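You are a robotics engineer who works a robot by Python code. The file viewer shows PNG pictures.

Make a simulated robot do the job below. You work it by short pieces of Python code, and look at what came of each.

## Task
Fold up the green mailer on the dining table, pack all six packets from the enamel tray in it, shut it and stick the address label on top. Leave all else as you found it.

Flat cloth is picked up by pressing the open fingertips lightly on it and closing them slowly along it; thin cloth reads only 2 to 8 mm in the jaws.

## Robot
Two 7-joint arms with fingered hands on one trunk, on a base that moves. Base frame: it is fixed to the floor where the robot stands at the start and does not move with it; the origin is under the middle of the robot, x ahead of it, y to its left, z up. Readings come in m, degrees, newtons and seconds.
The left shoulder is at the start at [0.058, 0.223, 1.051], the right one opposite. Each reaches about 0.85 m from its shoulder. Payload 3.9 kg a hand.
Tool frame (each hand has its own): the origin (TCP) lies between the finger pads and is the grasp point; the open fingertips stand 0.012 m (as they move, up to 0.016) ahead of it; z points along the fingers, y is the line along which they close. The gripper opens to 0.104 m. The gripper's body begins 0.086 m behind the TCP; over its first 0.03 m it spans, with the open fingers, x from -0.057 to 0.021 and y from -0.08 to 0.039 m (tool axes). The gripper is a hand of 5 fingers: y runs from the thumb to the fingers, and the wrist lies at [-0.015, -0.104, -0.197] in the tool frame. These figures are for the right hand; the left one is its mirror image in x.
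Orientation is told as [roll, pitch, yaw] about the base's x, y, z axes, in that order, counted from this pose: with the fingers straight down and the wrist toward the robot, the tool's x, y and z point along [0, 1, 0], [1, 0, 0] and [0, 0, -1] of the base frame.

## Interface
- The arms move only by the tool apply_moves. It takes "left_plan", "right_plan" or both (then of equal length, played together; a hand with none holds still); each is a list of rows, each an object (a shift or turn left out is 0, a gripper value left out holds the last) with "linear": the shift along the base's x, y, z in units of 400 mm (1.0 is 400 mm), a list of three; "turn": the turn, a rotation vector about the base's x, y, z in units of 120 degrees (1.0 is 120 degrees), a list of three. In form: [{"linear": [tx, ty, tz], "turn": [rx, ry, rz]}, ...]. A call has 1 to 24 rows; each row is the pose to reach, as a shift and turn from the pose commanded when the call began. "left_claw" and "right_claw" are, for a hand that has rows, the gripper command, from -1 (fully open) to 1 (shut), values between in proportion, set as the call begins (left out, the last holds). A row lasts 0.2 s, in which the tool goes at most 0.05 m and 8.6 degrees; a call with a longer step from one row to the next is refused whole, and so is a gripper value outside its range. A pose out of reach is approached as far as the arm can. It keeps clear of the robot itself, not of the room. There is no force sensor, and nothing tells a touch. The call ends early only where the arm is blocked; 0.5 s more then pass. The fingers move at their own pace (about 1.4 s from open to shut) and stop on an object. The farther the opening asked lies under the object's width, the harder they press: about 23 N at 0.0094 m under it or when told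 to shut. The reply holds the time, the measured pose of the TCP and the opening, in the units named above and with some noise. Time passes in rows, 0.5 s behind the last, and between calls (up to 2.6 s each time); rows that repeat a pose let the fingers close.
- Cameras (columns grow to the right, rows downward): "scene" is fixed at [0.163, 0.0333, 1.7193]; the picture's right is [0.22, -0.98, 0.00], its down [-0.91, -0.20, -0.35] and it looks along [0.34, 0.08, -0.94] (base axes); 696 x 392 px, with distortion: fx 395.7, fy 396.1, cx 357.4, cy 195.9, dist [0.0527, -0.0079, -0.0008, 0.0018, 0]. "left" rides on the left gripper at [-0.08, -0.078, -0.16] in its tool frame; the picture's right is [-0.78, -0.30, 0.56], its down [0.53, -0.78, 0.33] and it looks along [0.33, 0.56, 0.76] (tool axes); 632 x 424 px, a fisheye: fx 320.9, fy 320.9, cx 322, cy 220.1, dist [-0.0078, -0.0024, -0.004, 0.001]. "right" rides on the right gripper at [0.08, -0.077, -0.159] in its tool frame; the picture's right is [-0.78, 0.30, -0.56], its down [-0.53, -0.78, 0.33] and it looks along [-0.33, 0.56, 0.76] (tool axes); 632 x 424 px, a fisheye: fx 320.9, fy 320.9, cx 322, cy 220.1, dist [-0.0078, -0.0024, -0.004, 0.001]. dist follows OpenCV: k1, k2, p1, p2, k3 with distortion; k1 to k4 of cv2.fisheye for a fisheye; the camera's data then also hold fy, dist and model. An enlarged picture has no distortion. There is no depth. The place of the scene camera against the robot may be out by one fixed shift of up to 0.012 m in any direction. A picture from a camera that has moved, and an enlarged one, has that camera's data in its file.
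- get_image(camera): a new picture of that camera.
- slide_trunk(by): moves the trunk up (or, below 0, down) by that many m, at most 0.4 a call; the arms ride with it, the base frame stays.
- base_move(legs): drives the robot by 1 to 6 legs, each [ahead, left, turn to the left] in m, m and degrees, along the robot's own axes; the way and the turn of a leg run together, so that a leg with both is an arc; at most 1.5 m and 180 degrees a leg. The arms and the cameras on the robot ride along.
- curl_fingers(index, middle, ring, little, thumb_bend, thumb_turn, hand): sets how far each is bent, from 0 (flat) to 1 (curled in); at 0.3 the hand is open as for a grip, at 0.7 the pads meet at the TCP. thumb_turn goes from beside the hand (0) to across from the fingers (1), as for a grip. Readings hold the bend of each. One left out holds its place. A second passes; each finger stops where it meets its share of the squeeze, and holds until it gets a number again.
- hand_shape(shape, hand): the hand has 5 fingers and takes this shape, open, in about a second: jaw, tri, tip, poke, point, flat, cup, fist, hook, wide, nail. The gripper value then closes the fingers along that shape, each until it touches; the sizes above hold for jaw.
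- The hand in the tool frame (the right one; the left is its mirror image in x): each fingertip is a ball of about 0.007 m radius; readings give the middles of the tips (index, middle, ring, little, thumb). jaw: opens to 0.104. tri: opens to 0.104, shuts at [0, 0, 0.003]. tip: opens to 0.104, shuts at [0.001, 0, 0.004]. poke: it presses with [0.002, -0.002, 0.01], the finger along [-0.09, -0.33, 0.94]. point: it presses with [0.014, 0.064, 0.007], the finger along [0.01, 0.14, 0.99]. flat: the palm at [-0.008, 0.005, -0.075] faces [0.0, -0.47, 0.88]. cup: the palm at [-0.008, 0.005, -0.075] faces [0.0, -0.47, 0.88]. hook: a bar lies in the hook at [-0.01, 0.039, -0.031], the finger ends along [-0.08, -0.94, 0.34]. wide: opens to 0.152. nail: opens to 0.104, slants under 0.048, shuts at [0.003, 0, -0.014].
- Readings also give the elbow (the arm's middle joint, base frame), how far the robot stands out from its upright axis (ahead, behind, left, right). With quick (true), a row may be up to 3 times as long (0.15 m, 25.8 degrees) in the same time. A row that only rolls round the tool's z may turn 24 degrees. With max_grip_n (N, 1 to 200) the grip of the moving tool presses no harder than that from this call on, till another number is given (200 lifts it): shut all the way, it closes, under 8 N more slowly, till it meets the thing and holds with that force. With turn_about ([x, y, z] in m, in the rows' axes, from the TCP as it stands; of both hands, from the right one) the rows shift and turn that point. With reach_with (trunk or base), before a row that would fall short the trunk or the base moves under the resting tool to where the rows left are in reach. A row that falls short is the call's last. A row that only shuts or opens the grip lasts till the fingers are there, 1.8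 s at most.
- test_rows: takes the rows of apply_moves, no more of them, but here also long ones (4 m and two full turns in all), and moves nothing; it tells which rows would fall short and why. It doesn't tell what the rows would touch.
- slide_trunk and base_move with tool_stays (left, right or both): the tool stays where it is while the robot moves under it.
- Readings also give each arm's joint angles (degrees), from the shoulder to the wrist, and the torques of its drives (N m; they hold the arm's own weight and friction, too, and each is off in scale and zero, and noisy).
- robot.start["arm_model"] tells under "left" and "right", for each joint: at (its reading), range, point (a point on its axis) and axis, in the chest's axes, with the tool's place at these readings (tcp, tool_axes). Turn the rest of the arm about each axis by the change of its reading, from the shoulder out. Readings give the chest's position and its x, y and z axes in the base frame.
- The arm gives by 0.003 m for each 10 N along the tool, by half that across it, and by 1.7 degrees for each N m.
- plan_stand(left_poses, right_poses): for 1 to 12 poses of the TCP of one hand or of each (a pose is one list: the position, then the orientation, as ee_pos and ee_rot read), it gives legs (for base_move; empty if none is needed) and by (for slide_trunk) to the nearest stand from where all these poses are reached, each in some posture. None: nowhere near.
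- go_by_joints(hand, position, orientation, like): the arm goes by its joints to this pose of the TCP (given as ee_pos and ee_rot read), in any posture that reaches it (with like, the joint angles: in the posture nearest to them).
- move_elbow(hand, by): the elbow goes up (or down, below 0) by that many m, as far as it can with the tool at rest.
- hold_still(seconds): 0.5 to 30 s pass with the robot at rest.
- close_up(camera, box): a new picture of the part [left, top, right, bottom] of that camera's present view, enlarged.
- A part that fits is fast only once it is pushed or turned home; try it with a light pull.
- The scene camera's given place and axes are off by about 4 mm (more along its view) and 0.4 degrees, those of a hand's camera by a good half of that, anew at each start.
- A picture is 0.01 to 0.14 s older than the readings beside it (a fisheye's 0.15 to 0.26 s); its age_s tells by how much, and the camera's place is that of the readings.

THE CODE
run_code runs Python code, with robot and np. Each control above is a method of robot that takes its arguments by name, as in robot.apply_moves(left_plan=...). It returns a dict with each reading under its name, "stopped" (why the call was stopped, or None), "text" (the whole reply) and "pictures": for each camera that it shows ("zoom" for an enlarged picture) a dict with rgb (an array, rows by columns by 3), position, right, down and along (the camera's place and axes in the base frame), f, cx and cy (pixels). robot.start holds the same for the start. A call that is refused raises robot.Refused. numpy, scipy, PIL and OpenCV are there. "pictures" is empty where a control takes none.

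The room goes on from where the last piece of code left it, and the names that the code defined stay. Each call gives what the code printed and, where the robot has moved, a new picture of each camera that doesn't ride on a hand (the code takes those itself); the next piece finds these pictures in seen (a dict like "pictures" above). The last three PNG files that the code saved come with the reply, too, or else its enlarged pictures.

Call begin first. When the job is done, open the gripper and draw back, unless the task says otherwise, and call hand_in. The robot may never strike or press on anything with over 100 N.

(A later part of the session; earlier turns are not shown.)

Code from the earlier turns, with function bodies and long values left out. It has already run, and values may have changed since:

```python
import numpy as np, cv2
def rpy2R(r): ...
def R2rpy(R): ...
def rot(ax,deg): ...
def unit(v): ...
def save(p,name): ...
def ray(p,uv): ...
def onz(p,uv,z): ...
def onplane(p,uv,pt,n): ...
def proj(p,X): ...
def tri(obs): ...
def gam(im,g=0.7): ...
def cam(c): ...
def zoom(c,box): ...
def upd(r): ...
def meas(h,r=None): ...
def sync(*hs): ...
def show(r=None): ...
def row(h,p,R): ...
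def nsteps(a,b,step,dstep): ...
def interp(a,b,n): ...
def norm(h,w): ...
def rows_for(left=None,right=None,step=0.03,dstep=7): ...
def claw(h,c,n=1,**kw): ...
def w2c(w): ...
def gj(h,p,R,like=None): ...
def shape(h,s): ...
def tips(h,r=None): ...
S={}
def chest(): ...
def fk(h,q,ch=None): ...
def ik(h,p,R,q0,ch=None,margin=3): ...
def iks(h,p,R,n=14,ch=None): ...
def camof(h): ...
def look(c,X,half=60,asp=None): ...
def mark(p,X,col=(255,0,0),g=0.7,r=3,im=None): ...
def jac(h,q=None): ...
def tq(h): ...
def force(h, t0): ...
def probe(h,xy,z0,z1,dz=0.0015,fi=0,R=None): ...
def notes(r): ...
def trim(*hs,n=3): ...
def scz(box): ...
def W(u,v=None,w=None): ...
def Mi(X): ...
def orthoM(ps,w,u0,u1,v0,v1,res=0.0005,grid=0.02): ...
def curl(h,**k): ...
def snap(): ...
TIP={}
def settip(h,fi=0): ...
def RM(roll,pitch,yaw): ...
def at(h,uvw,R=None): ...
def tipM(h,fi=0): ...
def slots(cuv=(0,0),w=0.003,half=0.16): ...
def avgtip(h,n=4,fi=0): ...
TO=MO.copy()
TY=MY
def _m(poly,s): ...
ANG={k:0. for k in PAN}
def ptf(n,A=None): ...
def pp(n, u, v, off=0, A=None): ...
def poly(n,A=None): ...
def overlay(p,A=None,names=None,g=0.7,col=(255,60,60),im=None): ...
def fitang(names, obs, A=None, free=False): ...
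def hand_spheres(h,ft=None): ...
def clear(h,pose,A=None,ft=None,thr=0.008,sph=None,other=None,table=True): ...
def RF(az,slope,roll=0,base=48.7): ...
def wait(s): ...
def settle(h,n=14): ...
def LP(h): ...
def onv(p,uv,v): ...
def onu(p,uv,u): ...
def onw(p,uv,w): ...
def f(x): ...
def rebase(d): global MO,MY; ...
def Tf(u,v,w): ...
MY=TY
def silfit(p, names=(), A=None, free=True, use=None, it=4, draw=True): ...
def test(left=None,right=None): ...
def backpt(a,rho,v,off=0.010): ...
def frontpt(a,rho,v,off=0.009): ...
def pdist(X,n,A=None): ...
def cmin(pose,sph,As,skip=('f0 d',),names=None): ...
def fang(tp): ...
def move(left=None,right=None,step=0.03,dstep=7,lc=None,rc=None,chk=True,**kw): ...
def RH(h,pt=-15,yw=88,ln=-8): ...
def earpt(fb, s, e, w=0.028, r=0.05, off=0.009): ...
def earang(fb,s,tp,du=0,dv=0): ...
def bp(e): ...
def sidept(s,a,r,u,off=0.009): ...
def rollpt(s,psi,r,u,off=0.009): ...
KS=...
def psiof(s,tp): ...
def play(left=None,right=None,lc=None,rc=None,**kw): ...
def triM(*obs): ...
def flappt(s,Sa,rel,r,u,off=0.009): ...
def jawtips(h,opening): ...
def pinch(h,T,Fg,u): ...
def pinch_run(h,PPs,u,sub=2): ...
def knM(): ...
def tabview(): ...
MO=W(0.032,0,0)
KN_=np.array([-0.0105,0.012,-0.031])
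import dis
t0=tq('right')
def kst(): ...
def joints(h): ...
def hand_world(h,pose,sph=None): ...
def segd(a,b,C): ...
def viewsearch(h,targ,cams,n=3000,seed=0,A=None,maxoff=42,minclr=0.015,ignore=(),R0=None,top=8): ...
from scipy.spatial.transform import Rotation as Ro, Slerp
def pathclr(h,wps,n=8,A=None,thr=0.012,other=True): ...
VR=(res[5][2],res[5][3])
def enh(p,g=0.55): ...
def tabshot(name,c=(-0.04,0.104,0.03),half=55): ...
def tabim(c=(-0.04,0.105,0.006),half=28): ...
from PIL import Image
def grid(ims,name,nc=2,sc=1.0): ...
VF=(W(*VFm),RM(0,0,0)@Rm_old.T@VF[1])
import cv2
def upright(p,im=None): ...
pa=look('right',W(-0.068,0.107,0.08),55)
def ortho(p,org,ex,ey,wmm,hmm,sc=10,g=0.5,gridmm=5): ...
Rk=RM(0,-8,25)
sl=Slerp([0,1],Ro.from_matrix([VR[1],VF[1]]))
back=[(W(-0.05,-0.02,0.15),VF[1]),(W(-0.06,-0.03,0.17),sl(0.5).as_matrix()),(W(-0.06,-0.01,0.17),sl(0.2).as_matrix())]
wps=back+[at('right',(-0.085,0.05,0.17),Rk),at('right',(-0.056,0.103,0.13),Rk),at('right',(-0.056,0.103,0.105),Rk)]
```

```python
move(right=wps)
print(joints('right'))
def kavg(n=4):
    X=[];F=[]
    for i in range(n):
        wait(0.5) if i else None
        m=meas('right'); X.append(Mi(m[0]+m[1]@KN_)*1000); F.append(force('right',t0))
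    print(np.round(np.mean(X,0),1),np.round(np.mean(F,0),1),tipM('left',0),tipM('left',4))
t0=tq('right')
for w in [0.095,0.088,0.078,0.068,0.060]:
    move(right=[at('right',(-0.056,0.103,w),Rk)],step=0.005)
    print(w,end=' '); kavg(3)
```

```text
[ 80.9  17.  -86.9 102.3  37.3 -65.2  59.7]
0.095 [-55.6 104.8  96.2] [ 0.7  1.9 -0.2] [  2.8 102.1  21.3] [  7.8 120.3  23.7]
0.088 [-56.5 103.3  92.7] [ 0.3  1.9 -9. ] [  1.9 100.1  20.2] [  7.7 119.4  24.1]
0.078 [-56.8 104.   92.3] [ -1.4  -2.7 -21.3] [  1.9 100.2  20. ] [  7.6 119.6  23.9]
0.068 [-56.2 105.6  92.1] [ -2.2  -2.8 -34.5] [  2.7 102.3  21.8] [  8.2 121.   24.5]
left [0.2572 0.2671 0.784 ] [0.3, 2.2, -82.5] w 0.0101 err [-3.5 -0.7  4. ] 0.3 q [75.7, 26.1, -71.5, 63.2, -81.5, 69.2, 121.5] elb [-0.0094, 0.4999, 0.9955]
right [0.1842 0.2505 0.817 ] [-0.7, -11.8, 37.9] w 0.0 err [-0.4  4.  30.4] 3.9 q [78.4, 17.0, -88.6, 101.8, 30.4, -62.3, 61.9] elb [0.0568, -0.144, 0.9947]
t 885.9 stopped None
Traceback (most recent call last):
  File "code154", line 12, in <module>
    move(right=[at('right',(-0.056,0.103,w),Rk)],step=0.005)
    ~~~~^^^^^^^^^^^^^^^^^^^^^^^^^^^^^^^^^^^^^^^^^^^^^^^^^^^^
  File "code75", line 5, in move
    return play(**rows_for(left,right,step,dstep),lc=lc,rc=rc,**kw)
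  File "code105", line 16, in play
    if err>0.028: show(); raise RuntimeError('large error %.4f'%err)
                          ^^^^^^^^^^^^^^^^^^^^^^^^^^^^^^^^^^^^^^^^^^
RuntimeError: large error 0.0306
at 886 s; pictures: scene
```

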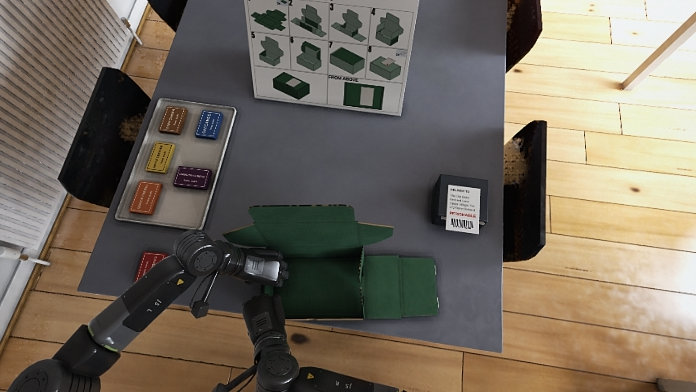

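```python
print(S['right'][0]-meas('right')[0])
def kread():
    m=meas('right'); print(np.round(Mi(m[0]+m[1]@KN_)*1000,1),np.round(force('right',t0),1),S['r']['left_width'],tipM('left',0),tipM('left',4))
kread()
S['r']=robot.hold_still(seconds=0.5); kread()
Z1=scz([225,195,405,325]); save(enh(Z1,0.7),'a.png')
pl=cam('left'); save(enh(pl,0.7),'b.png')
```

```text
[ 0.0004 -0.004  -0.0304]
[-57.6 106.5  90.9] [ -4.4  -6.3 -44.3] 0.0101 [  2.4 102.6  21.8] [  7.9 121.2  24.5]
[-57.7 106.5  90.9] [ -3.9  -6.  -44.3] 0.0101 [  2.7 102.5  20.8] [  8.2 121.2  23.5]
at 886 s; pictures: scene, a.png, b.png
```

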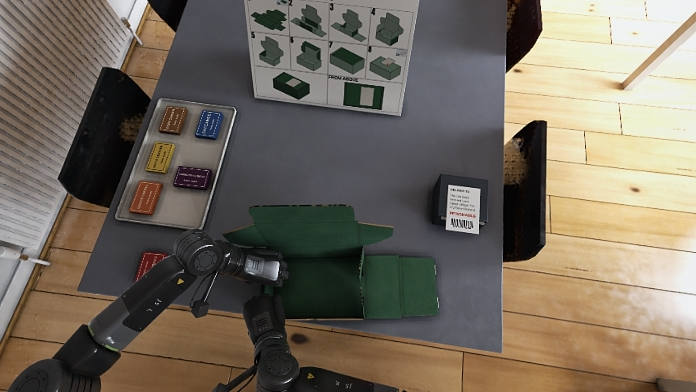

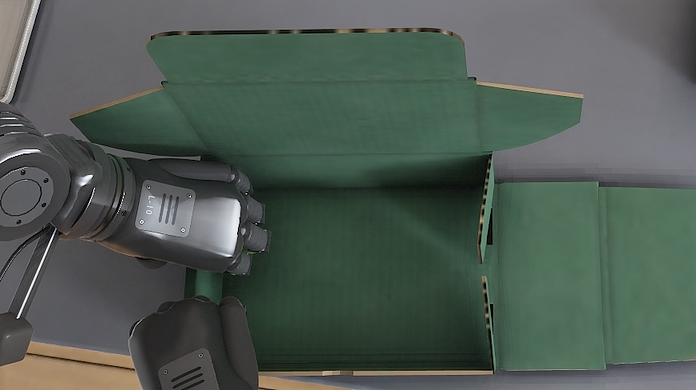

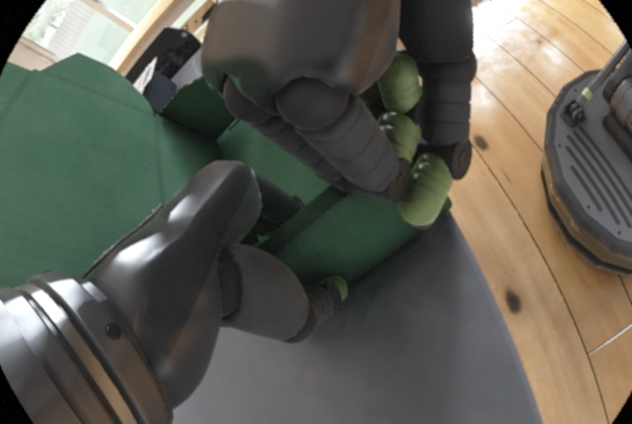

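```python
Z3=[{"linear":[0,0,0],"turn":[0,0,0]}]*3
for wd in [0.008,0.013,0.02]:
    S['r']=robot.apply_moves(left_plan=Z3,left_claw=float(w2c(wd))); kread()
S['r']=robot.apply_moves(left_plan=Z3,left_claw=1.0); S['r']=robot.apply_moves(left_plan=Z3); kread()
move(right=[at('right',(-0.056,0.103,0.075),Rk)],step=0.005); kread()
move(right=[at('right',(-0.056,0.103,0.088),Rk)],step=0.005); kread()
move(right=[at('right',(-0.056,0.103,0.105),Rk)],step=0.005); kread()
move(right=[at('right',(-0.056,0.103,0.13),Rk),at('right',(-0.085,0.05,0.17),Rk),(W(-0.06,-0.01,0.17),sl(0.2).as_matrix()),(VR[0]+np.array([-0.03,-0.02,0.04]),VR[1]),VR])
pb=tabshot('a.png',(-0.04,0.105,0.04),60)
pb=tabshot('b.png',(-0.04,0.105,0.006),28)
```

```text
[-57.6 106.5  90.7] [ -3.5  -5.  -44.3] 0.0115 [  0.8 102.3  20.2] [  7.  122.4  24.1]
[-57.5 106.3  90.6] [ -2.6  -1.2 -45.8] 0.0143 [  2.8 101.5  20.2] [  9.3 123.7  23.2]
[-55.9 105.8  91.5] [ -3.8  -2.7 -45. ] 0.0171 [ 1.6 97.5 18.5] [ 10.6 131.4  21.6]
[-56.  105.7  91.5] [ -4.3  -3.9 -44.7] 0.0019 [  8.2 102.2  18.1] [ 10.4 119.7  20.1]
[-56.9 104.4  90.6] [ -1.    0.7 -24.5] 0.0011 [  8.4 101.9  18.2] [ 10.6 119.4  20.2]
[-56.3 103.3  92.2] [-0.4 -0.1 -4.9] 0.0 [  2.7 103.5  18.6] [ 12.3 121.4  21.5]
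[-56.6 103.5 104.9] [-0.2 -0.4  1.3] 0.0 [  5.1 103.3  19.3] [ 12.9 121.9  22.5]
at 900 s; pictures: scene, a.png, b.png
```

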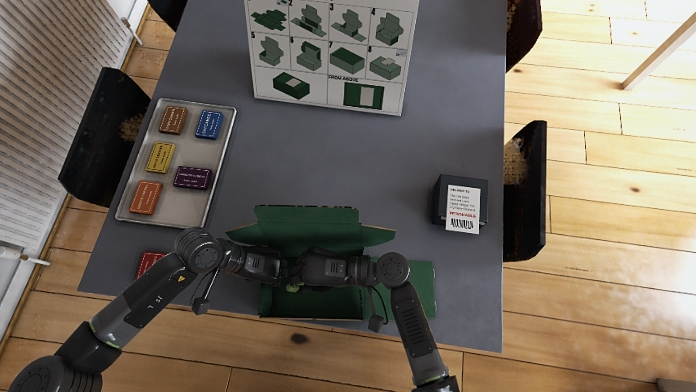

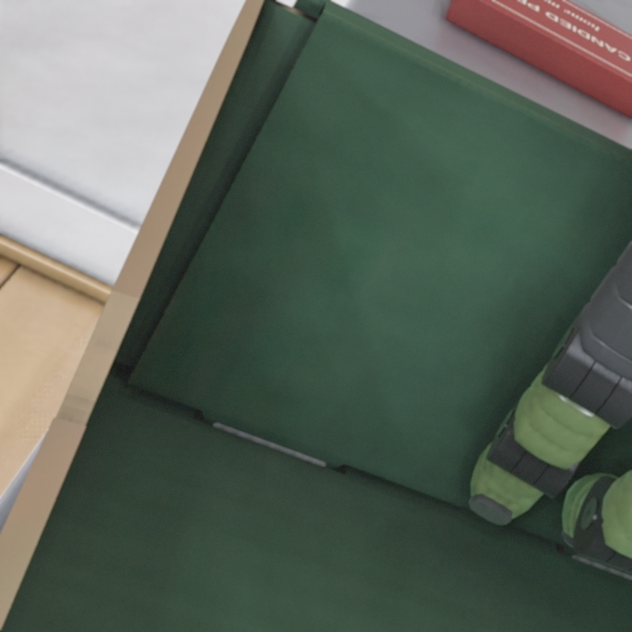

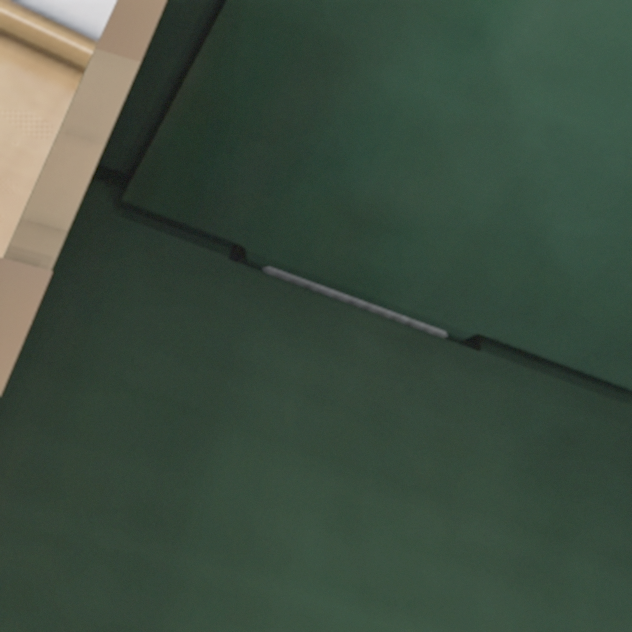

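```python
ims=[]
for wd in [0.008,0.016,0.03,0.05]:
    claw('left',w2c(wd),2); print(wd,S['r']['left_width'],tipM('left',0),tipM('left',4))
    ims.append(tabim((-0.04,0.105,0.006),32)[100:450])
grid(ims,'a.png')
pb=tabshot('b.png',(-0.02,0.105,0.04),75)
```

```text
0.008 0.0066 [  1.8 102.8  18. ] [ 12.8 126.5  20.8]
0.016 0.0132 [ 3.4 99.5 19.2] [ 11.4 129.2  20.8]
0.03 0.0268 [ 2.8 92.9 18.7] [ 11.8 137.3  21.3]
0.05 0.0451 [ 2.2 83.3 17.1] [ 12.8 147.   21.7]
at 910 s; pictures: scene, a.png, b.png
```

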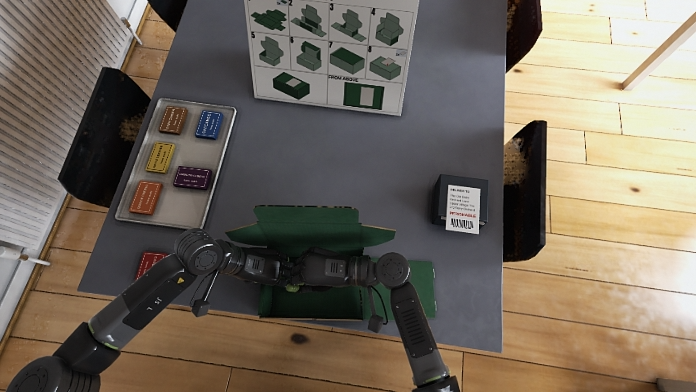

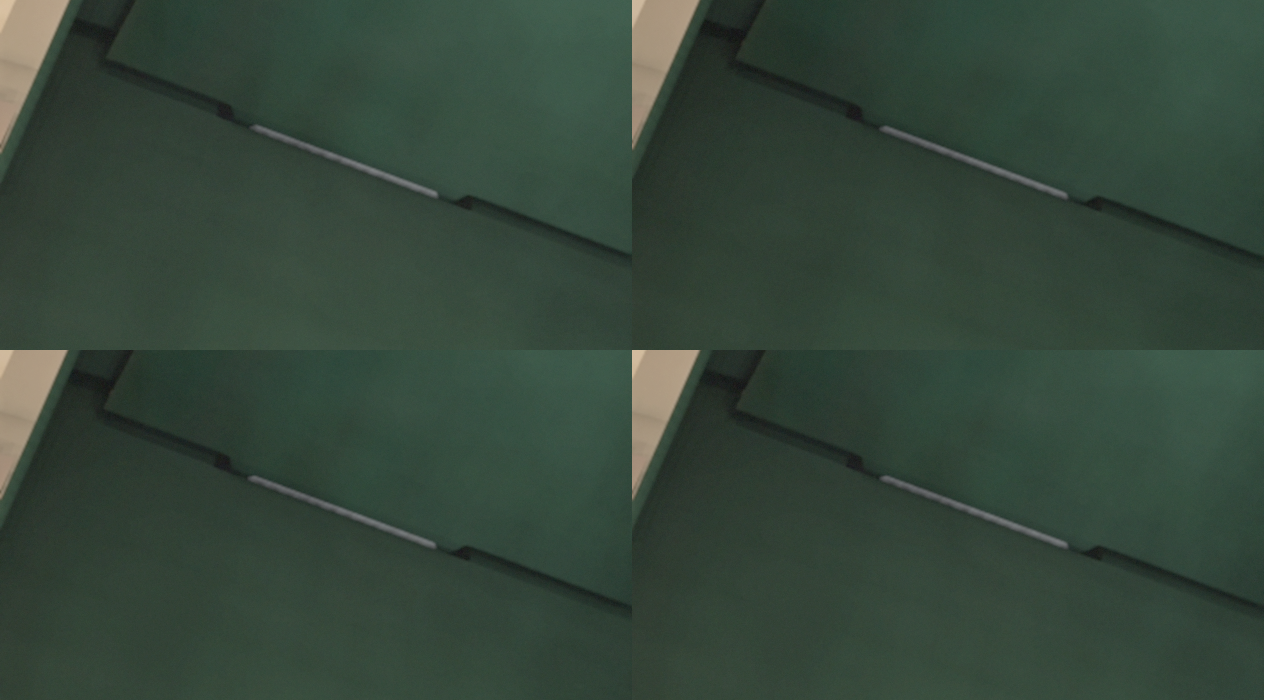

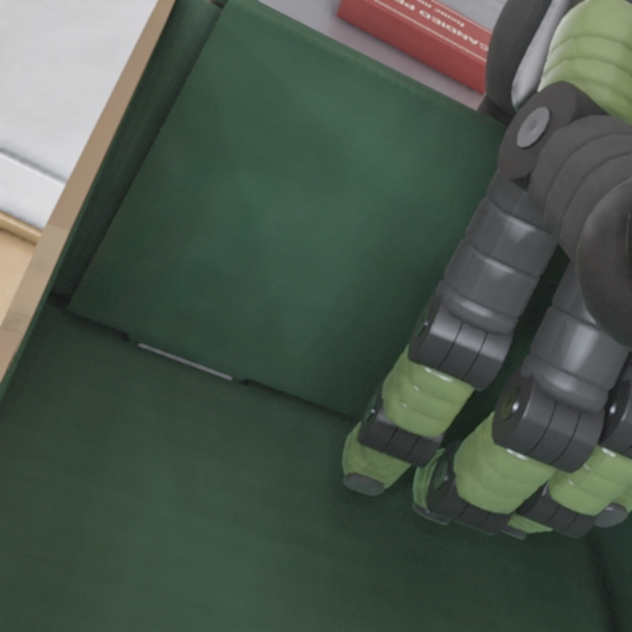

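```python
move(right=[(VR[0]+np.array([-0.03,-0.02,0.05]),VR[1]),(W(-0.14,-0.08,0.2),sl(0.2).as_matrix())])
Zs=scz([170,200,450,357]); d=silfit(Zs,use=['IR','SR']); rebase(d)
ANG.update(spL=82,IL=98)
Zs=scz([200,190,450,331]); save(dict(Zs,rgb=overlay(Zs)) if False else Zs,'a.png')
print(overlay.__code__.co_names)
```

```text
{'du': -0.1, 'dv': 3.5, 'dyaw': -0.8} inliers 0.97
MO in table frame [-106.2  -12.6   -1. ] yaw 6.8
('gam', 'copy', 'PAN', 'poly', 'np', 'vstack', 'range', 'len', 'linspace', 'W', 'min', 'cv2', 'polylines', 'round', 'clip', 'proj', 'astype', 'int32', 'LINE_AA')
at 913 s; pictures: scene, a.png
```

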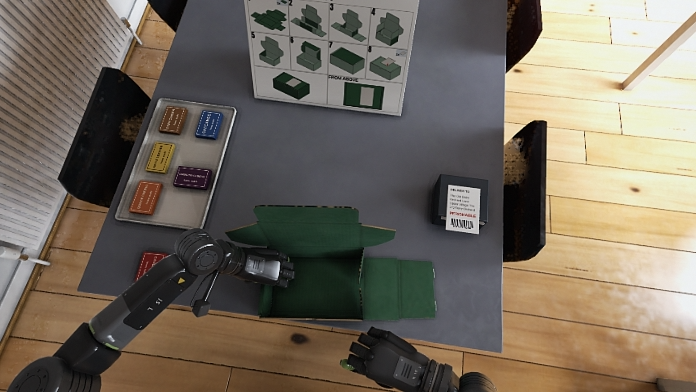

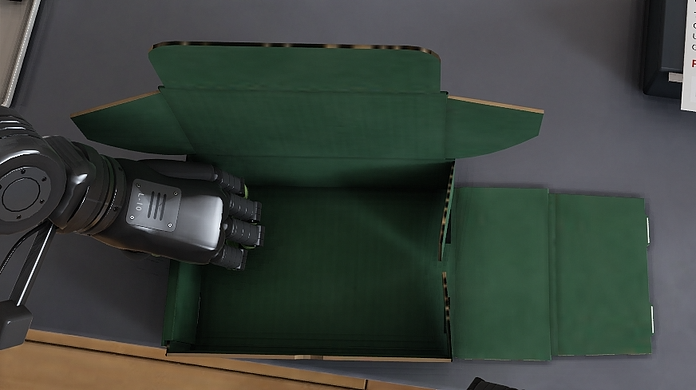

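```python
print(np.round(Mi(S['left'][0])*1000,1), Ro.from_matrix(S['left'][1]@RM(0,0,-90).T).as_rotvec(degrees=True))
move(left=[(W(0.008,0.109,0.026),RM(0,2,-93))],step=0.005)
claw('left',w2c(0.02),2); claw('left',w2c(0.004),3)
print(S['r']['left_width'],tipM('left',0),tipM('left',1),tipM('left',4))
Zs=scz([170,200,450,357]); d=silfit(Zs,use=['IR','SR']); rebase(d)
def Tpose():
    o=rot(-TY)@(MO-TO)[:2] if np.shape(rot(0))==(2,2) else rot(-TY)@(MO-TO)
    return o
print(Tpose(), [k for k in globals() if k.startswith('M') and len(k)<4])
```

```text
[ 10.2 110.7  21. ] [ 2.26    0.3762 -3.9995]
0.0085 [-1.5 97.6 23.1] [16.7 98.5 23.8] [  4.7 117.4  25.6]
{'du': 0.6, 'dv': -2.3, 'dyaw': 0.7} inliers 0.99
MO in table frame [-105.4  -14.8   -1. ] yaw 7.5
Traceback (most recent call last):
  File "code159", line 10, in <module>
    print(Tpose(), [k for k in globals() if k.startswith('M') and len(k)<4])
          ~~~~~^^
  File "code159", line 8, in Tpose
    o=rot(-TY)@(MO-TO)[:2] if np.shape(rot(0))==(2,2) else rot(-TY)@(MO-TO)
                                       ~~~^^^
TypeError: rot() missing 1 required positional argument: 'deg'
at 918 s; pictures: scene, 1307_zoom.png
```

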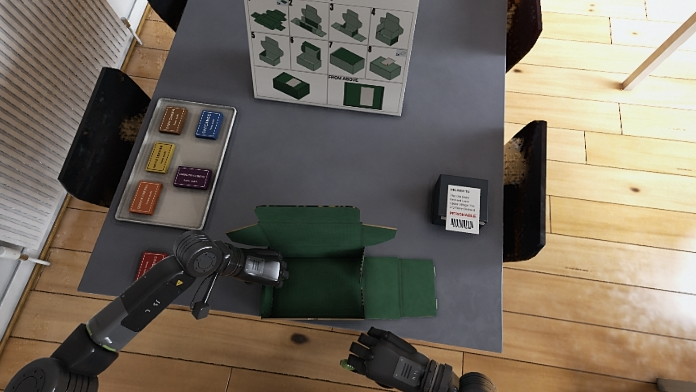

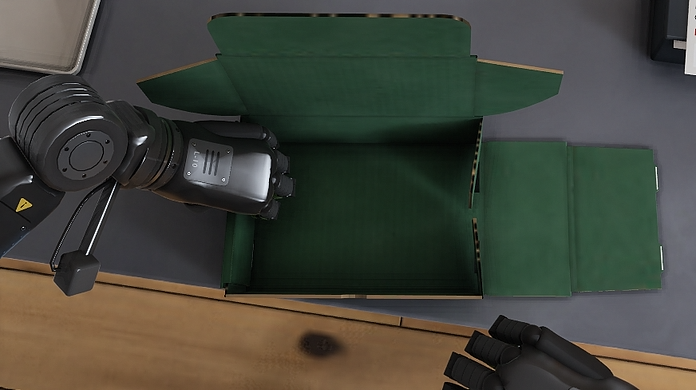

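```python
def Rz(a): return Ro.from_euler('z',a,degrees=True).as_matrix()
def Mpose():
    O=W(0,0,0); e=W(1,0,0)-O; o=Rz(-TY)@(O-TO); return o[0],o[1],np.degrees(np.arctan2(e[1],e[0]))-TY
def boxto(h,u,v,yaw,dz=0.0,pose=None):
    """pose of hand h that carries the box to table (u,v,yaw)"""
    u0,v0,y0=Mpose(); pose=pose or S[h]
    O0=W(0,0,0); O1=TO+Rz(TY)@np.array([u,v,0]); O1[2]=O0[2]; dR=Rz(yaw-y0)
    return (O1+dR@(pose[0]-O0)+np.array([0,0,dz]),dR@pose[1])
print(Mpose())
move(left=[boxto('left',-0.156,-0.008,0,0.001)],step=0.008,dstep=1.5)
Zs=scz([170,200,450,357])
u0,v0,y0=Mpose(); dd=Rz(-y0)@np.array([-0.156-u0,-0.008-v0,0])
rebase({'du':dd[0]*1000,'dv':dd[1]*1000,'dyaw':-y0})
d=silfit(Zs,use=['IR','SR']); rebase(d)
```

```text
(np.float64(-0.10536004733722806), np.float64(-0.014801243168556546), np.float64(7.500000000000002))
MO in table frame [-156.   -8.   -1.] yaw -0.0
{'du': 18.4, 'dv': 1.4, 'dyaw': 8.7} inliers 0.89
MO in table frame [-137.6   -6.6   -1. ] yaw 8.7
at 919 s; pictures: scene, 1311_zoom.png
```

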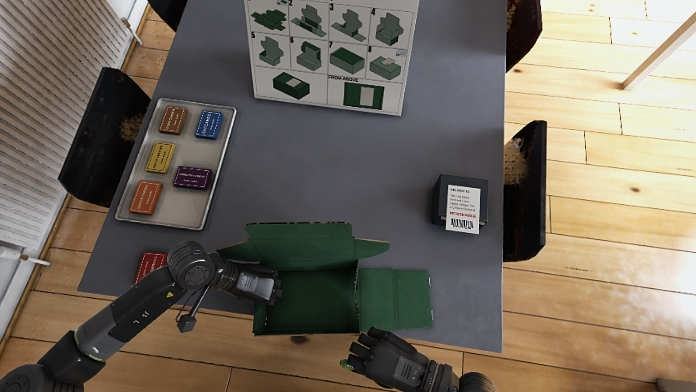

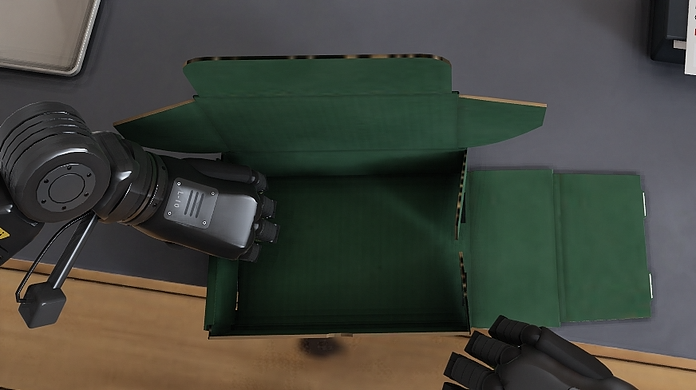

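```python
claw('left',1,3)
Zs=scz([170,200,450,357]); d=silfit(Zs,use=['IR','SR']); rebase(d)
PLs=S['left']
move(left=[(PLs[0],Rz(-8)@PLs[1])],dstep=1.5)
Zs=scz([170,200,450,357]); d=silfit(Zs,use=['IR','SR']); rebase(d)
print(S['r']['left_width'],tipM('left',0),tipM('left',1),tipM('left',4))
```

```text
{'du': -3.9, 'dv': 0.1, 'dyaw': -2.3} inliers 0.81
MO in table frame [-141.5   -7.1   -1. ] yaw 6.4
{'du': 15.2, 'dv': -2.3, 'dyaw': -6.9} inliers 0.29
MO in table frame [-126.1   -7.7   -1. ] yaw -0.5
0.0045 [-32.1 102.   25.2] [-14.5 100.8  26. ] [-23.8 120.2  27.6]
at 921 s; pictures: scene, 1314_zoom.png, 1317_zoom.png
```

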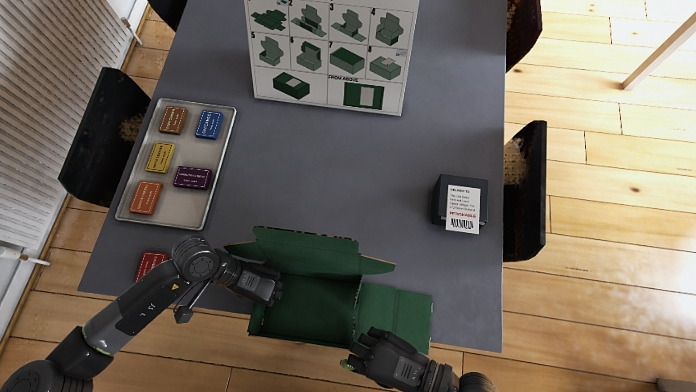

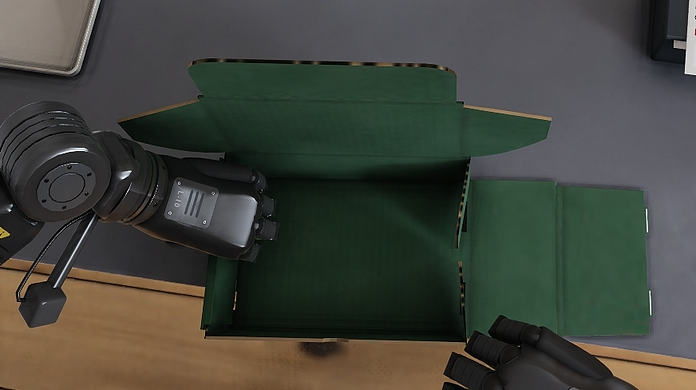

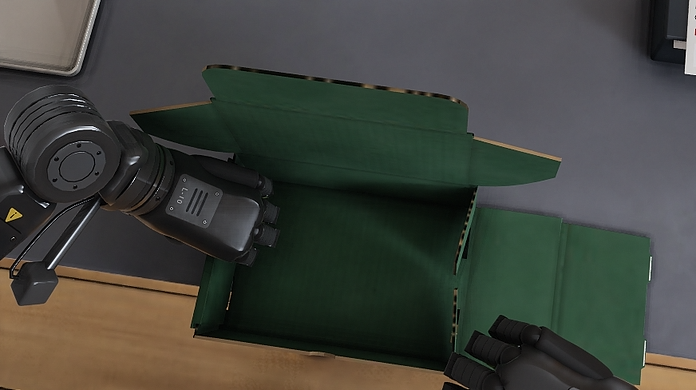

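```python
rebase({'du':-30,'dv':0,'dyaw':-1})
print(joints('right'))
p0,R0=S['right']
move(right=[(p0+np.array([-0.05,-0.12,0.0]),R0)])
Zs=scz([170,200,450,357]); d=silfit(Zs,use=['IR','SR']); rebase(d)
d=silfit(Zs,use=['IR','SR']); rebase(d)
im=overlay(Zs); Image.fromarray(im).save('a.png')
```

```text
MO in table frame [-156.1   -7.4   -1. ] yaw -1.5
[ 53.   62.6 -49.1 111.5 140.2 -37.2 -69.5]
{'du': 1.4, 'dv': 0.1, 'dyaw': 1.0} inliers 0.99
MO in table frame [-154.7   -7.4   -1. ] yaw -0.5
{'du': -0.1, 'dv': 0.0, 'dyaw': -0.0} inliers 0.99
MO in table frame [-154.8   -7.4   -1. ] yaw -0.5
at 923 s; pictures: scene, a.png
```

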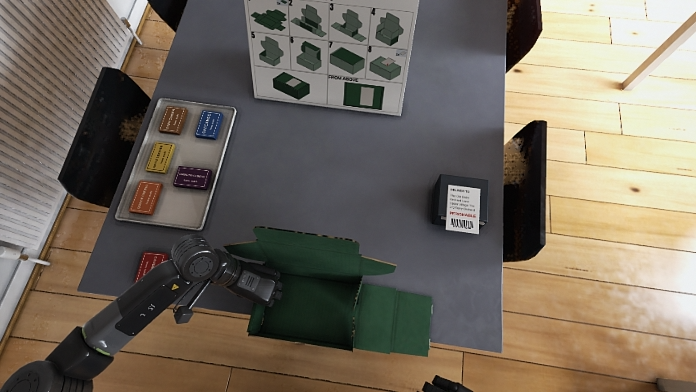

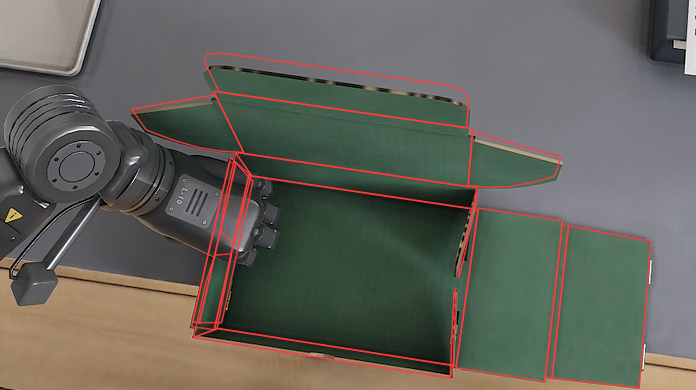

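```python
ANG.update(tuck=10)
claw('left',w2c(0.05),3)
p0,R0=S['left']
move(left=[(p0+np.array([0,0,0.085]),R0),(W(-0.02,0.10,0.14),RM(0,0,-90))])
print('KS' in globals() and KS)
for a in [-8,0,45,90]: print(a,np.round(np.array(sidept(-1,a,0.068,-0.057))*1000,1))
for psi in [20,60,90,150]: print(psi,np.round(np.array(rollpt(-1,psi,0.06,-0.01))*1000,1))
fd=np.array([0,np.sin(np.radians(48.7)),np.cos(np.radians(48.7))])
Rm=np.array([W(1,0,0)-W(0,0,0),W(0,1,0)-W(0,0,0),[0,0,1]])
for az,slp in [(0,0),(15,-5),(86,14),(90,90)]: print(az,slp,np.round(Rm@RF(az,slp)@fd,2), np.round(Rm@RF(az,slp)[:,0],2))
print(np.round(Rm@RH('left',-6,90,-6),2))
Zs=scz([230,230,400,360]); save(enh(Zs,0.7),'a.png')
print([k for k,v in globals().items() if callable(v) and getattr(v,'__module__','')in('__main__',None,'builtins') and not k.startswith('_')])
```

```text
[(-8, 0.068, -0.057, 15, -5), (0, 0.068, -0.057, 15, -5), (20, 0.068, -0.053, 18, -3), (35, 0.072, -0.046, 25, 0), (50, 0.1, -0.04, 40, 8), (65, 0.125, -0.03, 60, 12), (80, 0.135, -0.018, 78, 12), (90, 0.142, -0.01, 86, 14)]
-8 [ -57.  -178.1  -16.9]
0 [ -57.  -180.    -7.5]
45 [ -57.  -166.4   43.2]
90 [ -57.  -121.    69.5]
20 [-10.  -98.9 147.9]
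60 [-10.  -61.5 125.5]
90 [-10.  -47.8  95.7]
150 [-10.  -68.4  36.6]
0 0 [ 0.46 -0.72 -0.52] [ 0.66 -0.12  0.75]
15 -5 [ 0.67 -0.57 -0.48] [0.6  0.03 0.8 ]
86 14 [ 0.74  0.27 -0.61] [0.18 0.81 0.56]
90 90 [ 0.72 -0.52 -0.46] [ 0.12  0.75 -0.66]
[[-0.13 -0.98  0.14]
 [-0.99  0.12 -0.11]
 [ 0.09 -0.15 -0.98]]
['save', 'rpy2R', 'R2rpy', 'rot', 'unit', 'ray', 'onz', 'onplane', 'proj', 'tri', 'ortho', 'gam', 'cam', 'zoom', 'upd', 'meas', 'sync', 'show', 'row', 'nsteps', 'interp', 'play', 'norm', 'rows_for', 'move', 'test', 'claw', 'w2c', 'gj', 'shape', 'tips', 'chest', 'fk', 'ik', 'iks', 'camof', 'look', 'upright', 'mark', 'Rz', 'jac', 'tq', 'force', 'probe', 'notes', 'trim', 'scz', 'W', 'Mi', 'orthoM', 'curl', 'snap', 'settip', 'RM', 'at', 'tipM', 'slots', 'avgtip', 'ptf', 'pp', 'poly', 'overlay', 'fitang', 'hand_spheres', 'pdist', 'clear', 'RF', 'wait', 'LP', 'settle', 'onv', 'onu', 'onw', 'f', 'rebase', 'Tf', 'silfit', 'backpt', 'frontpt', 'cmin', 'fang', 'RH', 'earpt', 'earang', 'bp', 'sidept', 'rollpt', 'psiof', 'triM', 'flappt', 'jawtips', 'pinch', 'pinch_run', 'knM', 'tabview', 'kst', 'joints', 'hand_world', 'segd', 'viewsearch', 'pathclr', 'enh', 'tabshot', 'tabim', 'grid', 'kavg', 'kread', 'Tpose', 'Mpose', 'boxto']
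at 929 s; pictures: scene, a.png
```

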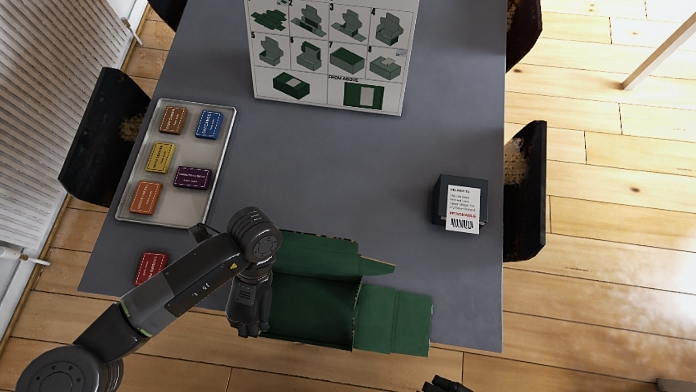

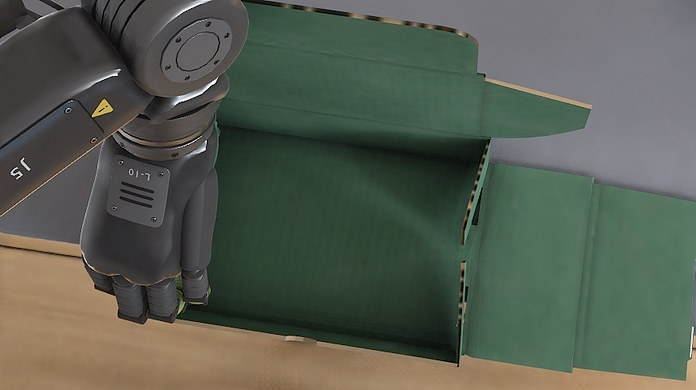

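```python
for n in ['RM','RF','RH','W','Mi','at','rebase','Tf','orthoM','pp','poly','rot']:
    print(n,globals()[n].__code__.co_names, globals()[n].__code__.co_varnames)
print(R2rpy(S['left'][1]), R2rpy(RM(0,0,0)), joints('left'))
dis.dis(RM)
```

```text
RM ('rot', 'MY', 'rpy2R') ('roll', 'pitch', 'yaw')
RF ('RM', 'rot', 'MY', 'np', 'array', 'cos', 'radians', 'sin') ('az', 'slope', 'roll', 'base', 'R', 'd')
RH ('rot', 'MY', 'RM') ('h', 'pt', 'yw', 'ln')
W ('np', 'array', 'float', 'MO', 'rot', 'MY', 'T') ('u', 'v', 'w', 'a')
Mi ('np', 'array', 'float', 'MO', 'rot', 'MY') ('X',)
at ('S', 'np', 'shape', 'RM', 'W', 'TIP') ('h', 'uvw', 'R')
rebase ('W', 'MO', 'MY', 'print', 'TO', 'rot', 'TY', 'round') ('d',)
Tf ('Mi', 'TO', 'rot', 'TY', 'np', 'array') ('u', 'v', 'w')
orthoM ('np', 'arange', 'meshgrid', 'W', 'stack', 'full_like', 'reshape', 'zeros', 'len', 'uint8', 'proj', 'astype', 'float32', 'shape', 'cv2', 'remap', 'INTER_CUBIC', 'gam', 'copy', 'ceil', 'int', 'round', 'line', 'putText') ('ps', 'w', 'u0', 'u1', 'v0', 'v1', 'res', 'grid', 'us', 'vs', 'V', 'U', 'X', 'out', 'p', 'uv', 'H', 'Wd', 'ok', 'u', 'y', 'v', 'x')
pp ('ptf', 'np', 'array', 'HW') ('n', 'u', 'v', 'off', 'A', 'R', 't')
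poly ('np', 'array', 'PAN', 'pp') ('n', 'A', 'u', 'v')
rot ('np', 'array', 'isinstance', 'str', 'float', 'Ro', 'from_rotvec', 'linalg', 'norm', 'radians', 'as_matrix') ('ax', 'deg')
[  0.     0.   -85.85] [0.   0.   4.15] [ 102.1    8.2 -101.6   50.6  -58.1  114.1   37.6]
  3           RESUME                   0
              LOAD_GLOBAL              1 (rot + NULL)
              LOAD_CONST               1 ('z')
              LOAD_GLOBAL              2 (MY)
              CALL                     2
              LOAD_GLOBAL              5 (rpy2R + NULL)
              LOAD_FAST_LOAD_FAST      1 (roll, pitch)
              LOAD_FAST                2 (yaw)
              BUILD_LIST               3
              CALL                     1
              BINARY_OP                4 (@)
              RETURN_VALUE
at 929 s; pictures: none, as the robot has not moved
```

```python
show()
print(S['r']['text'][:1500])
dis.dis(play) if False else None
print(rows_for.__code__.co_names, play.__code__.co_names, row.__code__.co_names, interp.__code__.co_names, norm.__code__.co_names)
```

```text
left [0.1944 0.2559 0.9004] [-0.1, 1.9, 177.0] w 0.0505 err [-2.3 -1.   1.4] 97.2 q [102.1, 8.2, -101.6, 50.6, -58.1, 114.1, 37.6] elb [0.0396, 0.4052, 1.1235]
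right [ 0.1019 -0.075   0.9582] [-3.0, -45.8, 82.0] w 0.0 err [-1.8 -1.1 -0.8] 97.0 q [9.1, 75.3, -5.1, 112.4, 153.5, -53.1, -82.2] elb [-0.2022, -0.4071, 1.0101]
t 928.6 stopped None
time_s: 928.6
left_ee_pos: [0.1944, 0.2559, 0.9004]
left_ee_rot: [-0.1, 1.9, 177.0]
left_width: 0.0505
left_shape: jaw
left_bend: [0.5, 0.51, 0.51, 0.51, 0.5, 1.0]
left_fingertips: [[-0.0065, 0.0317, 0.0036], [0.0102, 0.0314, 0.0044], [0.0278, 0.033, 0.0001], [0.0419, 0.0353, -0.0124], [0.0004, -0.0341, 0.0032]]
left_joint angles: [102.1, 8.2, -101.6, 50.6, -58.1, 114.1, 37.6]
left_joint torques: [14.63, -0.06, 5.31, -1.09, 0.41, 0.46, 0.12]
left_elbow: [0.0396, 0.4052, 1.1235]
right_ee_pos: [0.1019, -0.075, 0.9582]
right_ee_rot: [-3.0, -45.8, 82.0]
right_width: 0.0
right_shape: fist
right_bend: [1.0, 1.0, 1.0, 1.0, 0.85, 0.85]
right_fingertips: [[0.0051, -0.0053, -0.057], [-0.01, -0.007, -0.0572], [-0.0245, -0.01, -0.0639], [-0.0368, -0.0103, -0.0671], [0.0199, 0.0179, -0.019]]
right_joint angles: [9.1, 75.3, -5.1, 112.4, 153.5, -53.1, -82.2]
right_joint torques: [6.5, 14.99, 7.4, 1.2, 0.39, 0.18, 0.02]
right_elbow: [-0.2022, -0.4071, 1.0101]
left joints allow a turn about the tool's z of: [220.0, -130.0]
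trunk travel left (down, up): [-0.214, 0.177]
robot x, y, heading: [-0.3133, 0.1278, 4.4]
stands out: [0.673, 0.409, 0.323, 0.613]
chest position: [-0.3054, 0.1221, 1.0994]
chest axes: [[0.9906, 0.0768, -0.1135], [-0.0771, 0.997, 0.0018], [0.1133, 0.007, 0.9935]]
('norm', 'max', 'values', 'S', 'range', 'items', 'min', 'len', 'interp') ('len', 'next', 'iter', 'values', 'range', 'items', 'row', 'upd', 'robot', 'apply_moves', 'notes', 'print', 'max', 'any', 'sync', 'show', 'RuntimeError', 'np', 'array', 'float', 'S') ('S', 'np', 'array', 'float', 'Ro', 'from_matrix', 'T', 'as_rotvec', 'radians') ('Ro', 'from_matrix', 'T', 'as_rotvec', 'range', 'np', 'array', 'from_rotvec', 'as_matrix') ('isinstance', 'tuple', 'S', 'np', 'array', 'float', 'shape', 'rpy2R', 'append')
at 929 s; pictures: none, as the robot has not moved
```

```python
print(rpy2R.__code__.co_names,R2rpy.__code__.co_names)
R0=np.array([[0,1,0],[1,0,0],[0,0,-1.]])
show()
import types
def gl(code):
    s=set(i.argval for i in dis.get_instructions(code) if i.opname=='LOAD_GLOBAL')
    for c in code.co_consts:
        if isinstance(c,types.CodeType): s|=gl(c)
    return s
use={}
for k,v in list(globals().items()):
    if isinstance(v,types.FunctionType) and v.__globals__ is globals():
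        for n in gl(v.__code__):
            if n in globals() and not isinstance(globals()[n],(types.ModuleType,)): use.setdefault(n,[]).append(k)
print({n:u for n,u in use.items() if not callable(globals()[n])})
print({n:use.get(n) for n in ['Rz','ortho','upright','grid','joints','enh','sl','f']})
```

```text
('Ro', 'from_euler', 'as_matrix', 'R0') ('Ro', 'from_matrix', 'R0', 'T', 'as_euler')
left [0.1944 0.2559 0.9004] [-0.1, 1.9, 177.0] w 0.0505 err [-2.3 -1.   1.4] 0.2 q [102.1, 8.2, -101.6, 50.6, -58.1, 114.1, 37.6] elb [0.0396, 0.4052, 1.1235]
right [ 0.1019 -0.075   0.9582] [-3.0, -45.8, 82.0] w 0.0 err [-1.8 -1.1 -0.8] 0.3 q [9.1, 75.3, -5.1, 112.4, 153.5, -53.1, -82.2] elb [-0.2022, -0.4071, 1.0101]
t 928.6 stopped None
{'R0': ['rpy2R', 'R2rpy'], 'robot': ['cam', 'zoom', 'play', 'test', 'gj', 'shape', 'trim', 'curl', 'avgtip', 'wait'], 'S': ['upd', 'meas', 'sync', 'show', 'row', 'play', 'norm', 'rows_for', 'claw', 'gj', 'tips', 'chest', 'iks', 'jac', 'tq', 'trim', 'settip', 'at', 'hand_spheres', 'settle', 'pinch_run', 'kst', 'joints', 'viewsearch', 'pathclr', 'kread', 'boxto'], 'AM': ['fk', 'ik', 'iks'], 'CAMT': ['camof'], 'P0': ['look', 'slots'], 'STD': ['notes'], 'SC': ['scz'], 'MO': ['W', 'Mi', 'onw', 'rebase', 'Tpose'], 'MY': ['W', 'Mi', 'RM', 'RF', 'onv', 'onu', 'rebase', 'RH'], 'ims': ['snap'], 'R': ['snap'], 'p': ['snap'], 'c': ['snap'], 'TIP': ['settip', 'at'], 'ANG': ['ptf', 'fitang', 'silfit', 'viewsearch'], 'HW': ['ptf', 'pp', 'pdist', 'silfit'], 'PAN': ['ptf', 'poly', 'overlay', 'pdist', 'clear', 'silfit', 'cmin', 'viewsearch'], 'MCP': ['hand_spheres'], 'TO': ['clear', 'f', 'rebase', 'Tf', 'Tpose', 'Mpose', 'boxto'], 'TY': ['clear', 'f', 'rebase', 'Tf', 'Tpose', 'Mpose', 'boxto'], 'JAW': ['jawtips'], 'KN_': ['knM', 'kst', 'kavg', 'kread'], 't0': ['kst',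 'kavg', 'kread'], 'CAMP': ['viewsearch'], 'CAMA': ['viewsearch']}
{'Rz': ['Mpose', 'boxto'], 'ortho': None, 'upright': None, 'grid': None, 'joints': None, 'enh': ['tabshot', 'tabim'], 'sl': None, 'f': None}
at 929 s; pictures: none, as the robot has not moved
```

```python
print(clear('left',S['left'],thr=0.04))
wps=[(W(-0.04,0.10,0.15),S['left'][1]),(W(-0.04,0.10,0.15),RM(0,0,-135)),(W(-0.03,0.10,0.15),RM(0,0,-90))]
pathclr('left',wps,thr=0.02)
move(left=wps)
show()
Zs=scz([170,200,450,357]); d=silfit(Zs,use=['IR','SR'])
Image.fromarray(overlay(Zs)).save('a.png')
```

```text
tuck/wrist:0 tuck/cam:37
0 0.12 tuck/wrist:3
0 0.25 tuck/wrist:6
0 0.38 tuck/wrist:9
0 0.5 tuck/wrist:11
0 0.62 tuck/wrist:14
0 0.75 tuck/wrist:17
0 0.88 tuck/wrist:19
1 0.12 tuck/wrist:20
1 0.25 tuck/wrist:20
left [0.1856 0.2548 0.9107] [0.0, 0.0, -85.8] w 0.0505 err [-1.1 -1.4  1.7] 0.0 q [112.3, 37.5, -110.4, 89.5, -47.8, 54.1, 126.2] elb [-0.0365, 0.5559, 1.1578]
right [ 0.1019 -0.0751  0.9582] [-3.0, -45.6, 81.9] w 0.0 err [-1.8 -1.2 -0.8] 0.1 q [8.9, 75.6, -4.5, 112.5, 153.9, -53.1, -82.1] elb [-0.1996, -0.4108, 1.0069]
t 932.3 stopped None
{'du': -0.4, 'dv': 0.1, 'dyaw': -0.1} inliers 0.98
at 932 s; pictures: scene, a.png
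```

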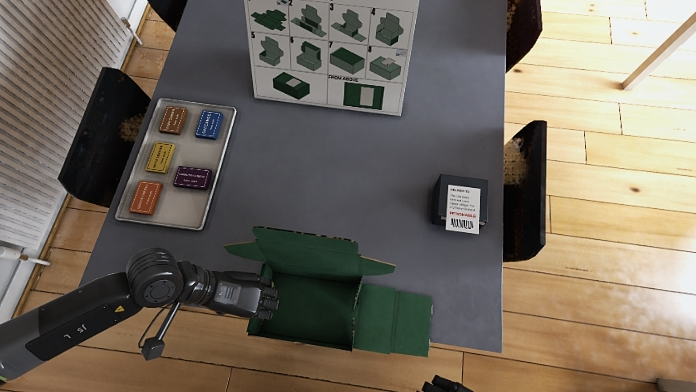

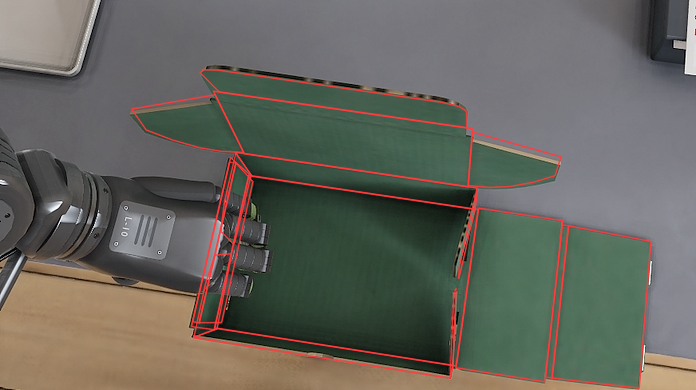

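```python
shape('left','poke'); settle('left'); print(TIP['left'])
LP('right'); settle('right'); print(TIP['right'])
Zs=scz([320,262,390,360])
Image.fromarray(ortho(Zs,(0,-100,79),(0,-1,0),(1,0,0),70,180,5,0.7,10)).save('a.png')
fd=np.array([0,np.sin(np.radians(48.7)),np.cos(np.radians(48.7))])
Rm=rot('z',MY).T
for az,slp in [(0,0),(15,-5),(86,14),(90,90)]: print(az,slp,np.round(Rm@RF(az,slp)@fd,2), np.round(Rm@RF(az,slp)[:,0],2))
print(np.round(Rm@RH('left',-6,90,-6),2))
```

```text
left [0.71, 0.93, 0.95, 0.96, 1.0, 1.0] [-0.0025 -0.0006  0.0036]
[-0.0025 -0.0006  0.0036]
right [0.0, 0.93, 0.95, 0.96, 1.0, 1.0] [ 0.0118  0.0951 -0.0243]
right [0.0, 0.93, 0.95, 0.96, 1.0, 1.0] [ 0.0118  0.0951 -0.0243]
[ 0.0118  0.0951 -0.0243]
0 0 [0.99 0.   0.13] [0. 1. 0.]
15 -5 [0.94 0.25 0.21] [-0.26  0.97 -0.  ]
86 14 [ 0.07  0.99 -0.11] [-1.    0.07  0.  ]
90 90 [ 0.    0.13 -0.99] [-1.  0.  0.]
[[ 0.99 -0.01  0.1 ]
 [ 0.   -0.99 -0.1 ]
 [ 0.1   0.1  -0.99]]
at 952 s; pictures: scene, a.png
```

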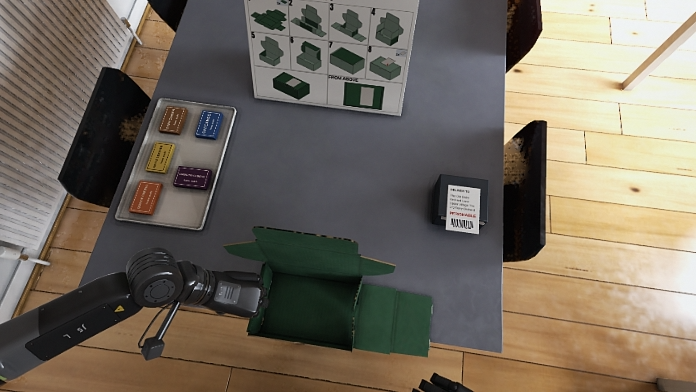

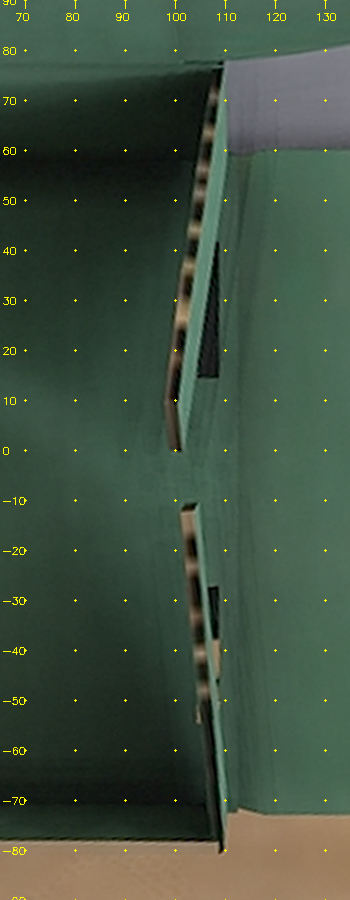

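```python
ANG.update(eBR=98,eFR=95,F=84)
RL=RH('left',-6,90,-6)
wl=[at('left',(-0.01,0.04,0.15),RL),at('left',(0.0,0.025,0.06),RL),at('left',(0.003,0.03,0.016),RL)]
pathclr('left',wl,thr=0.012); print(test(left=wl))
for az,slp in [(90,80),(70,80),(50,80),(70,65)]:
    Rr=RF(az,slp)
    wr=[at('right',(-0.06,-0.13,0.17),Rr),at('right',(0.025,-0.08,0.12),Rr),at('right',(0.025,-0.08,0.055),Rr),at('right',(0.025,-0.101,0.055),Rr)]
    print(az,slp,test(right=wr)[:150]); print('   ',clear('right',wr[2],other=wl[-1],thr=0.015),'|',clear('right',wr[3],other=wl[-1],thr=0.015))
```

```text
2 0.62 IL/th p:11
2 0.75 IL/th p:7 IL/th m:11
2 0.88 IL/th p:3 IL/th m:7 SL/th p:9 eFL/th p:10 floor/f0 d:11
2 1.0 IL/th p:1 IL/th m:5 floor/f0 d:6 eFL/th p:7 SL/th p:7 table/f0 d:9 eFL/th m:11 SL/th m:11
every row is in reach
90 80 every row is in reach
    dR/palm:-9 lid/palm:-8 dR/f3 p:-6 dR/f3 m:-5 dR/f3 d:-2 lid/f3 p:-1 dR/f2 p:6 dR/f2 m:7 lid/f3 m:10 dR/f2 d:11 lid/f2 p:12 eBR/f0 d:13 eBR/f1 p:14 eBR/f1 m:15 | dR/palm:-9 eBR/f0 d:-8 eBR/f0 m:-6 dR/f3 p:-6 dR/f3 m:-5 dR/f3 d:0 dR/f2 p:7 lid/palm:8 dR/f2 m:8 eBR/f0 p:12
70 80 every row is in reach
    dR/palm:3 dR/f3 p:10 lid/palm:11 dR/f3 m:12 eBR/f0 d:13 eBR/f0 m:14 | eBR/f0 d:-8 eBR/f0 m:-7 dR/palm:3 dR/f3 p:10 eBR/f0 p:12 dR/f3 m:12
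50 80 every row is in reach
    eBR/f0 m:13 eBR/f0 d:13 | eBR/f0 m:-8 eBR/f0 d:-8 eBR/f0 p:13
70 65 every row is in reach
    eBR/f0 m:7 eBR/f0 d:9 dR/palm:9 eBR/f0 p:14 dR/f3 p:14 | eBR/f0 d:-9 eBR/f0 m:-7 dR/palm:9 eBR/f0 p:15
at 952 s; pictures: scene
```

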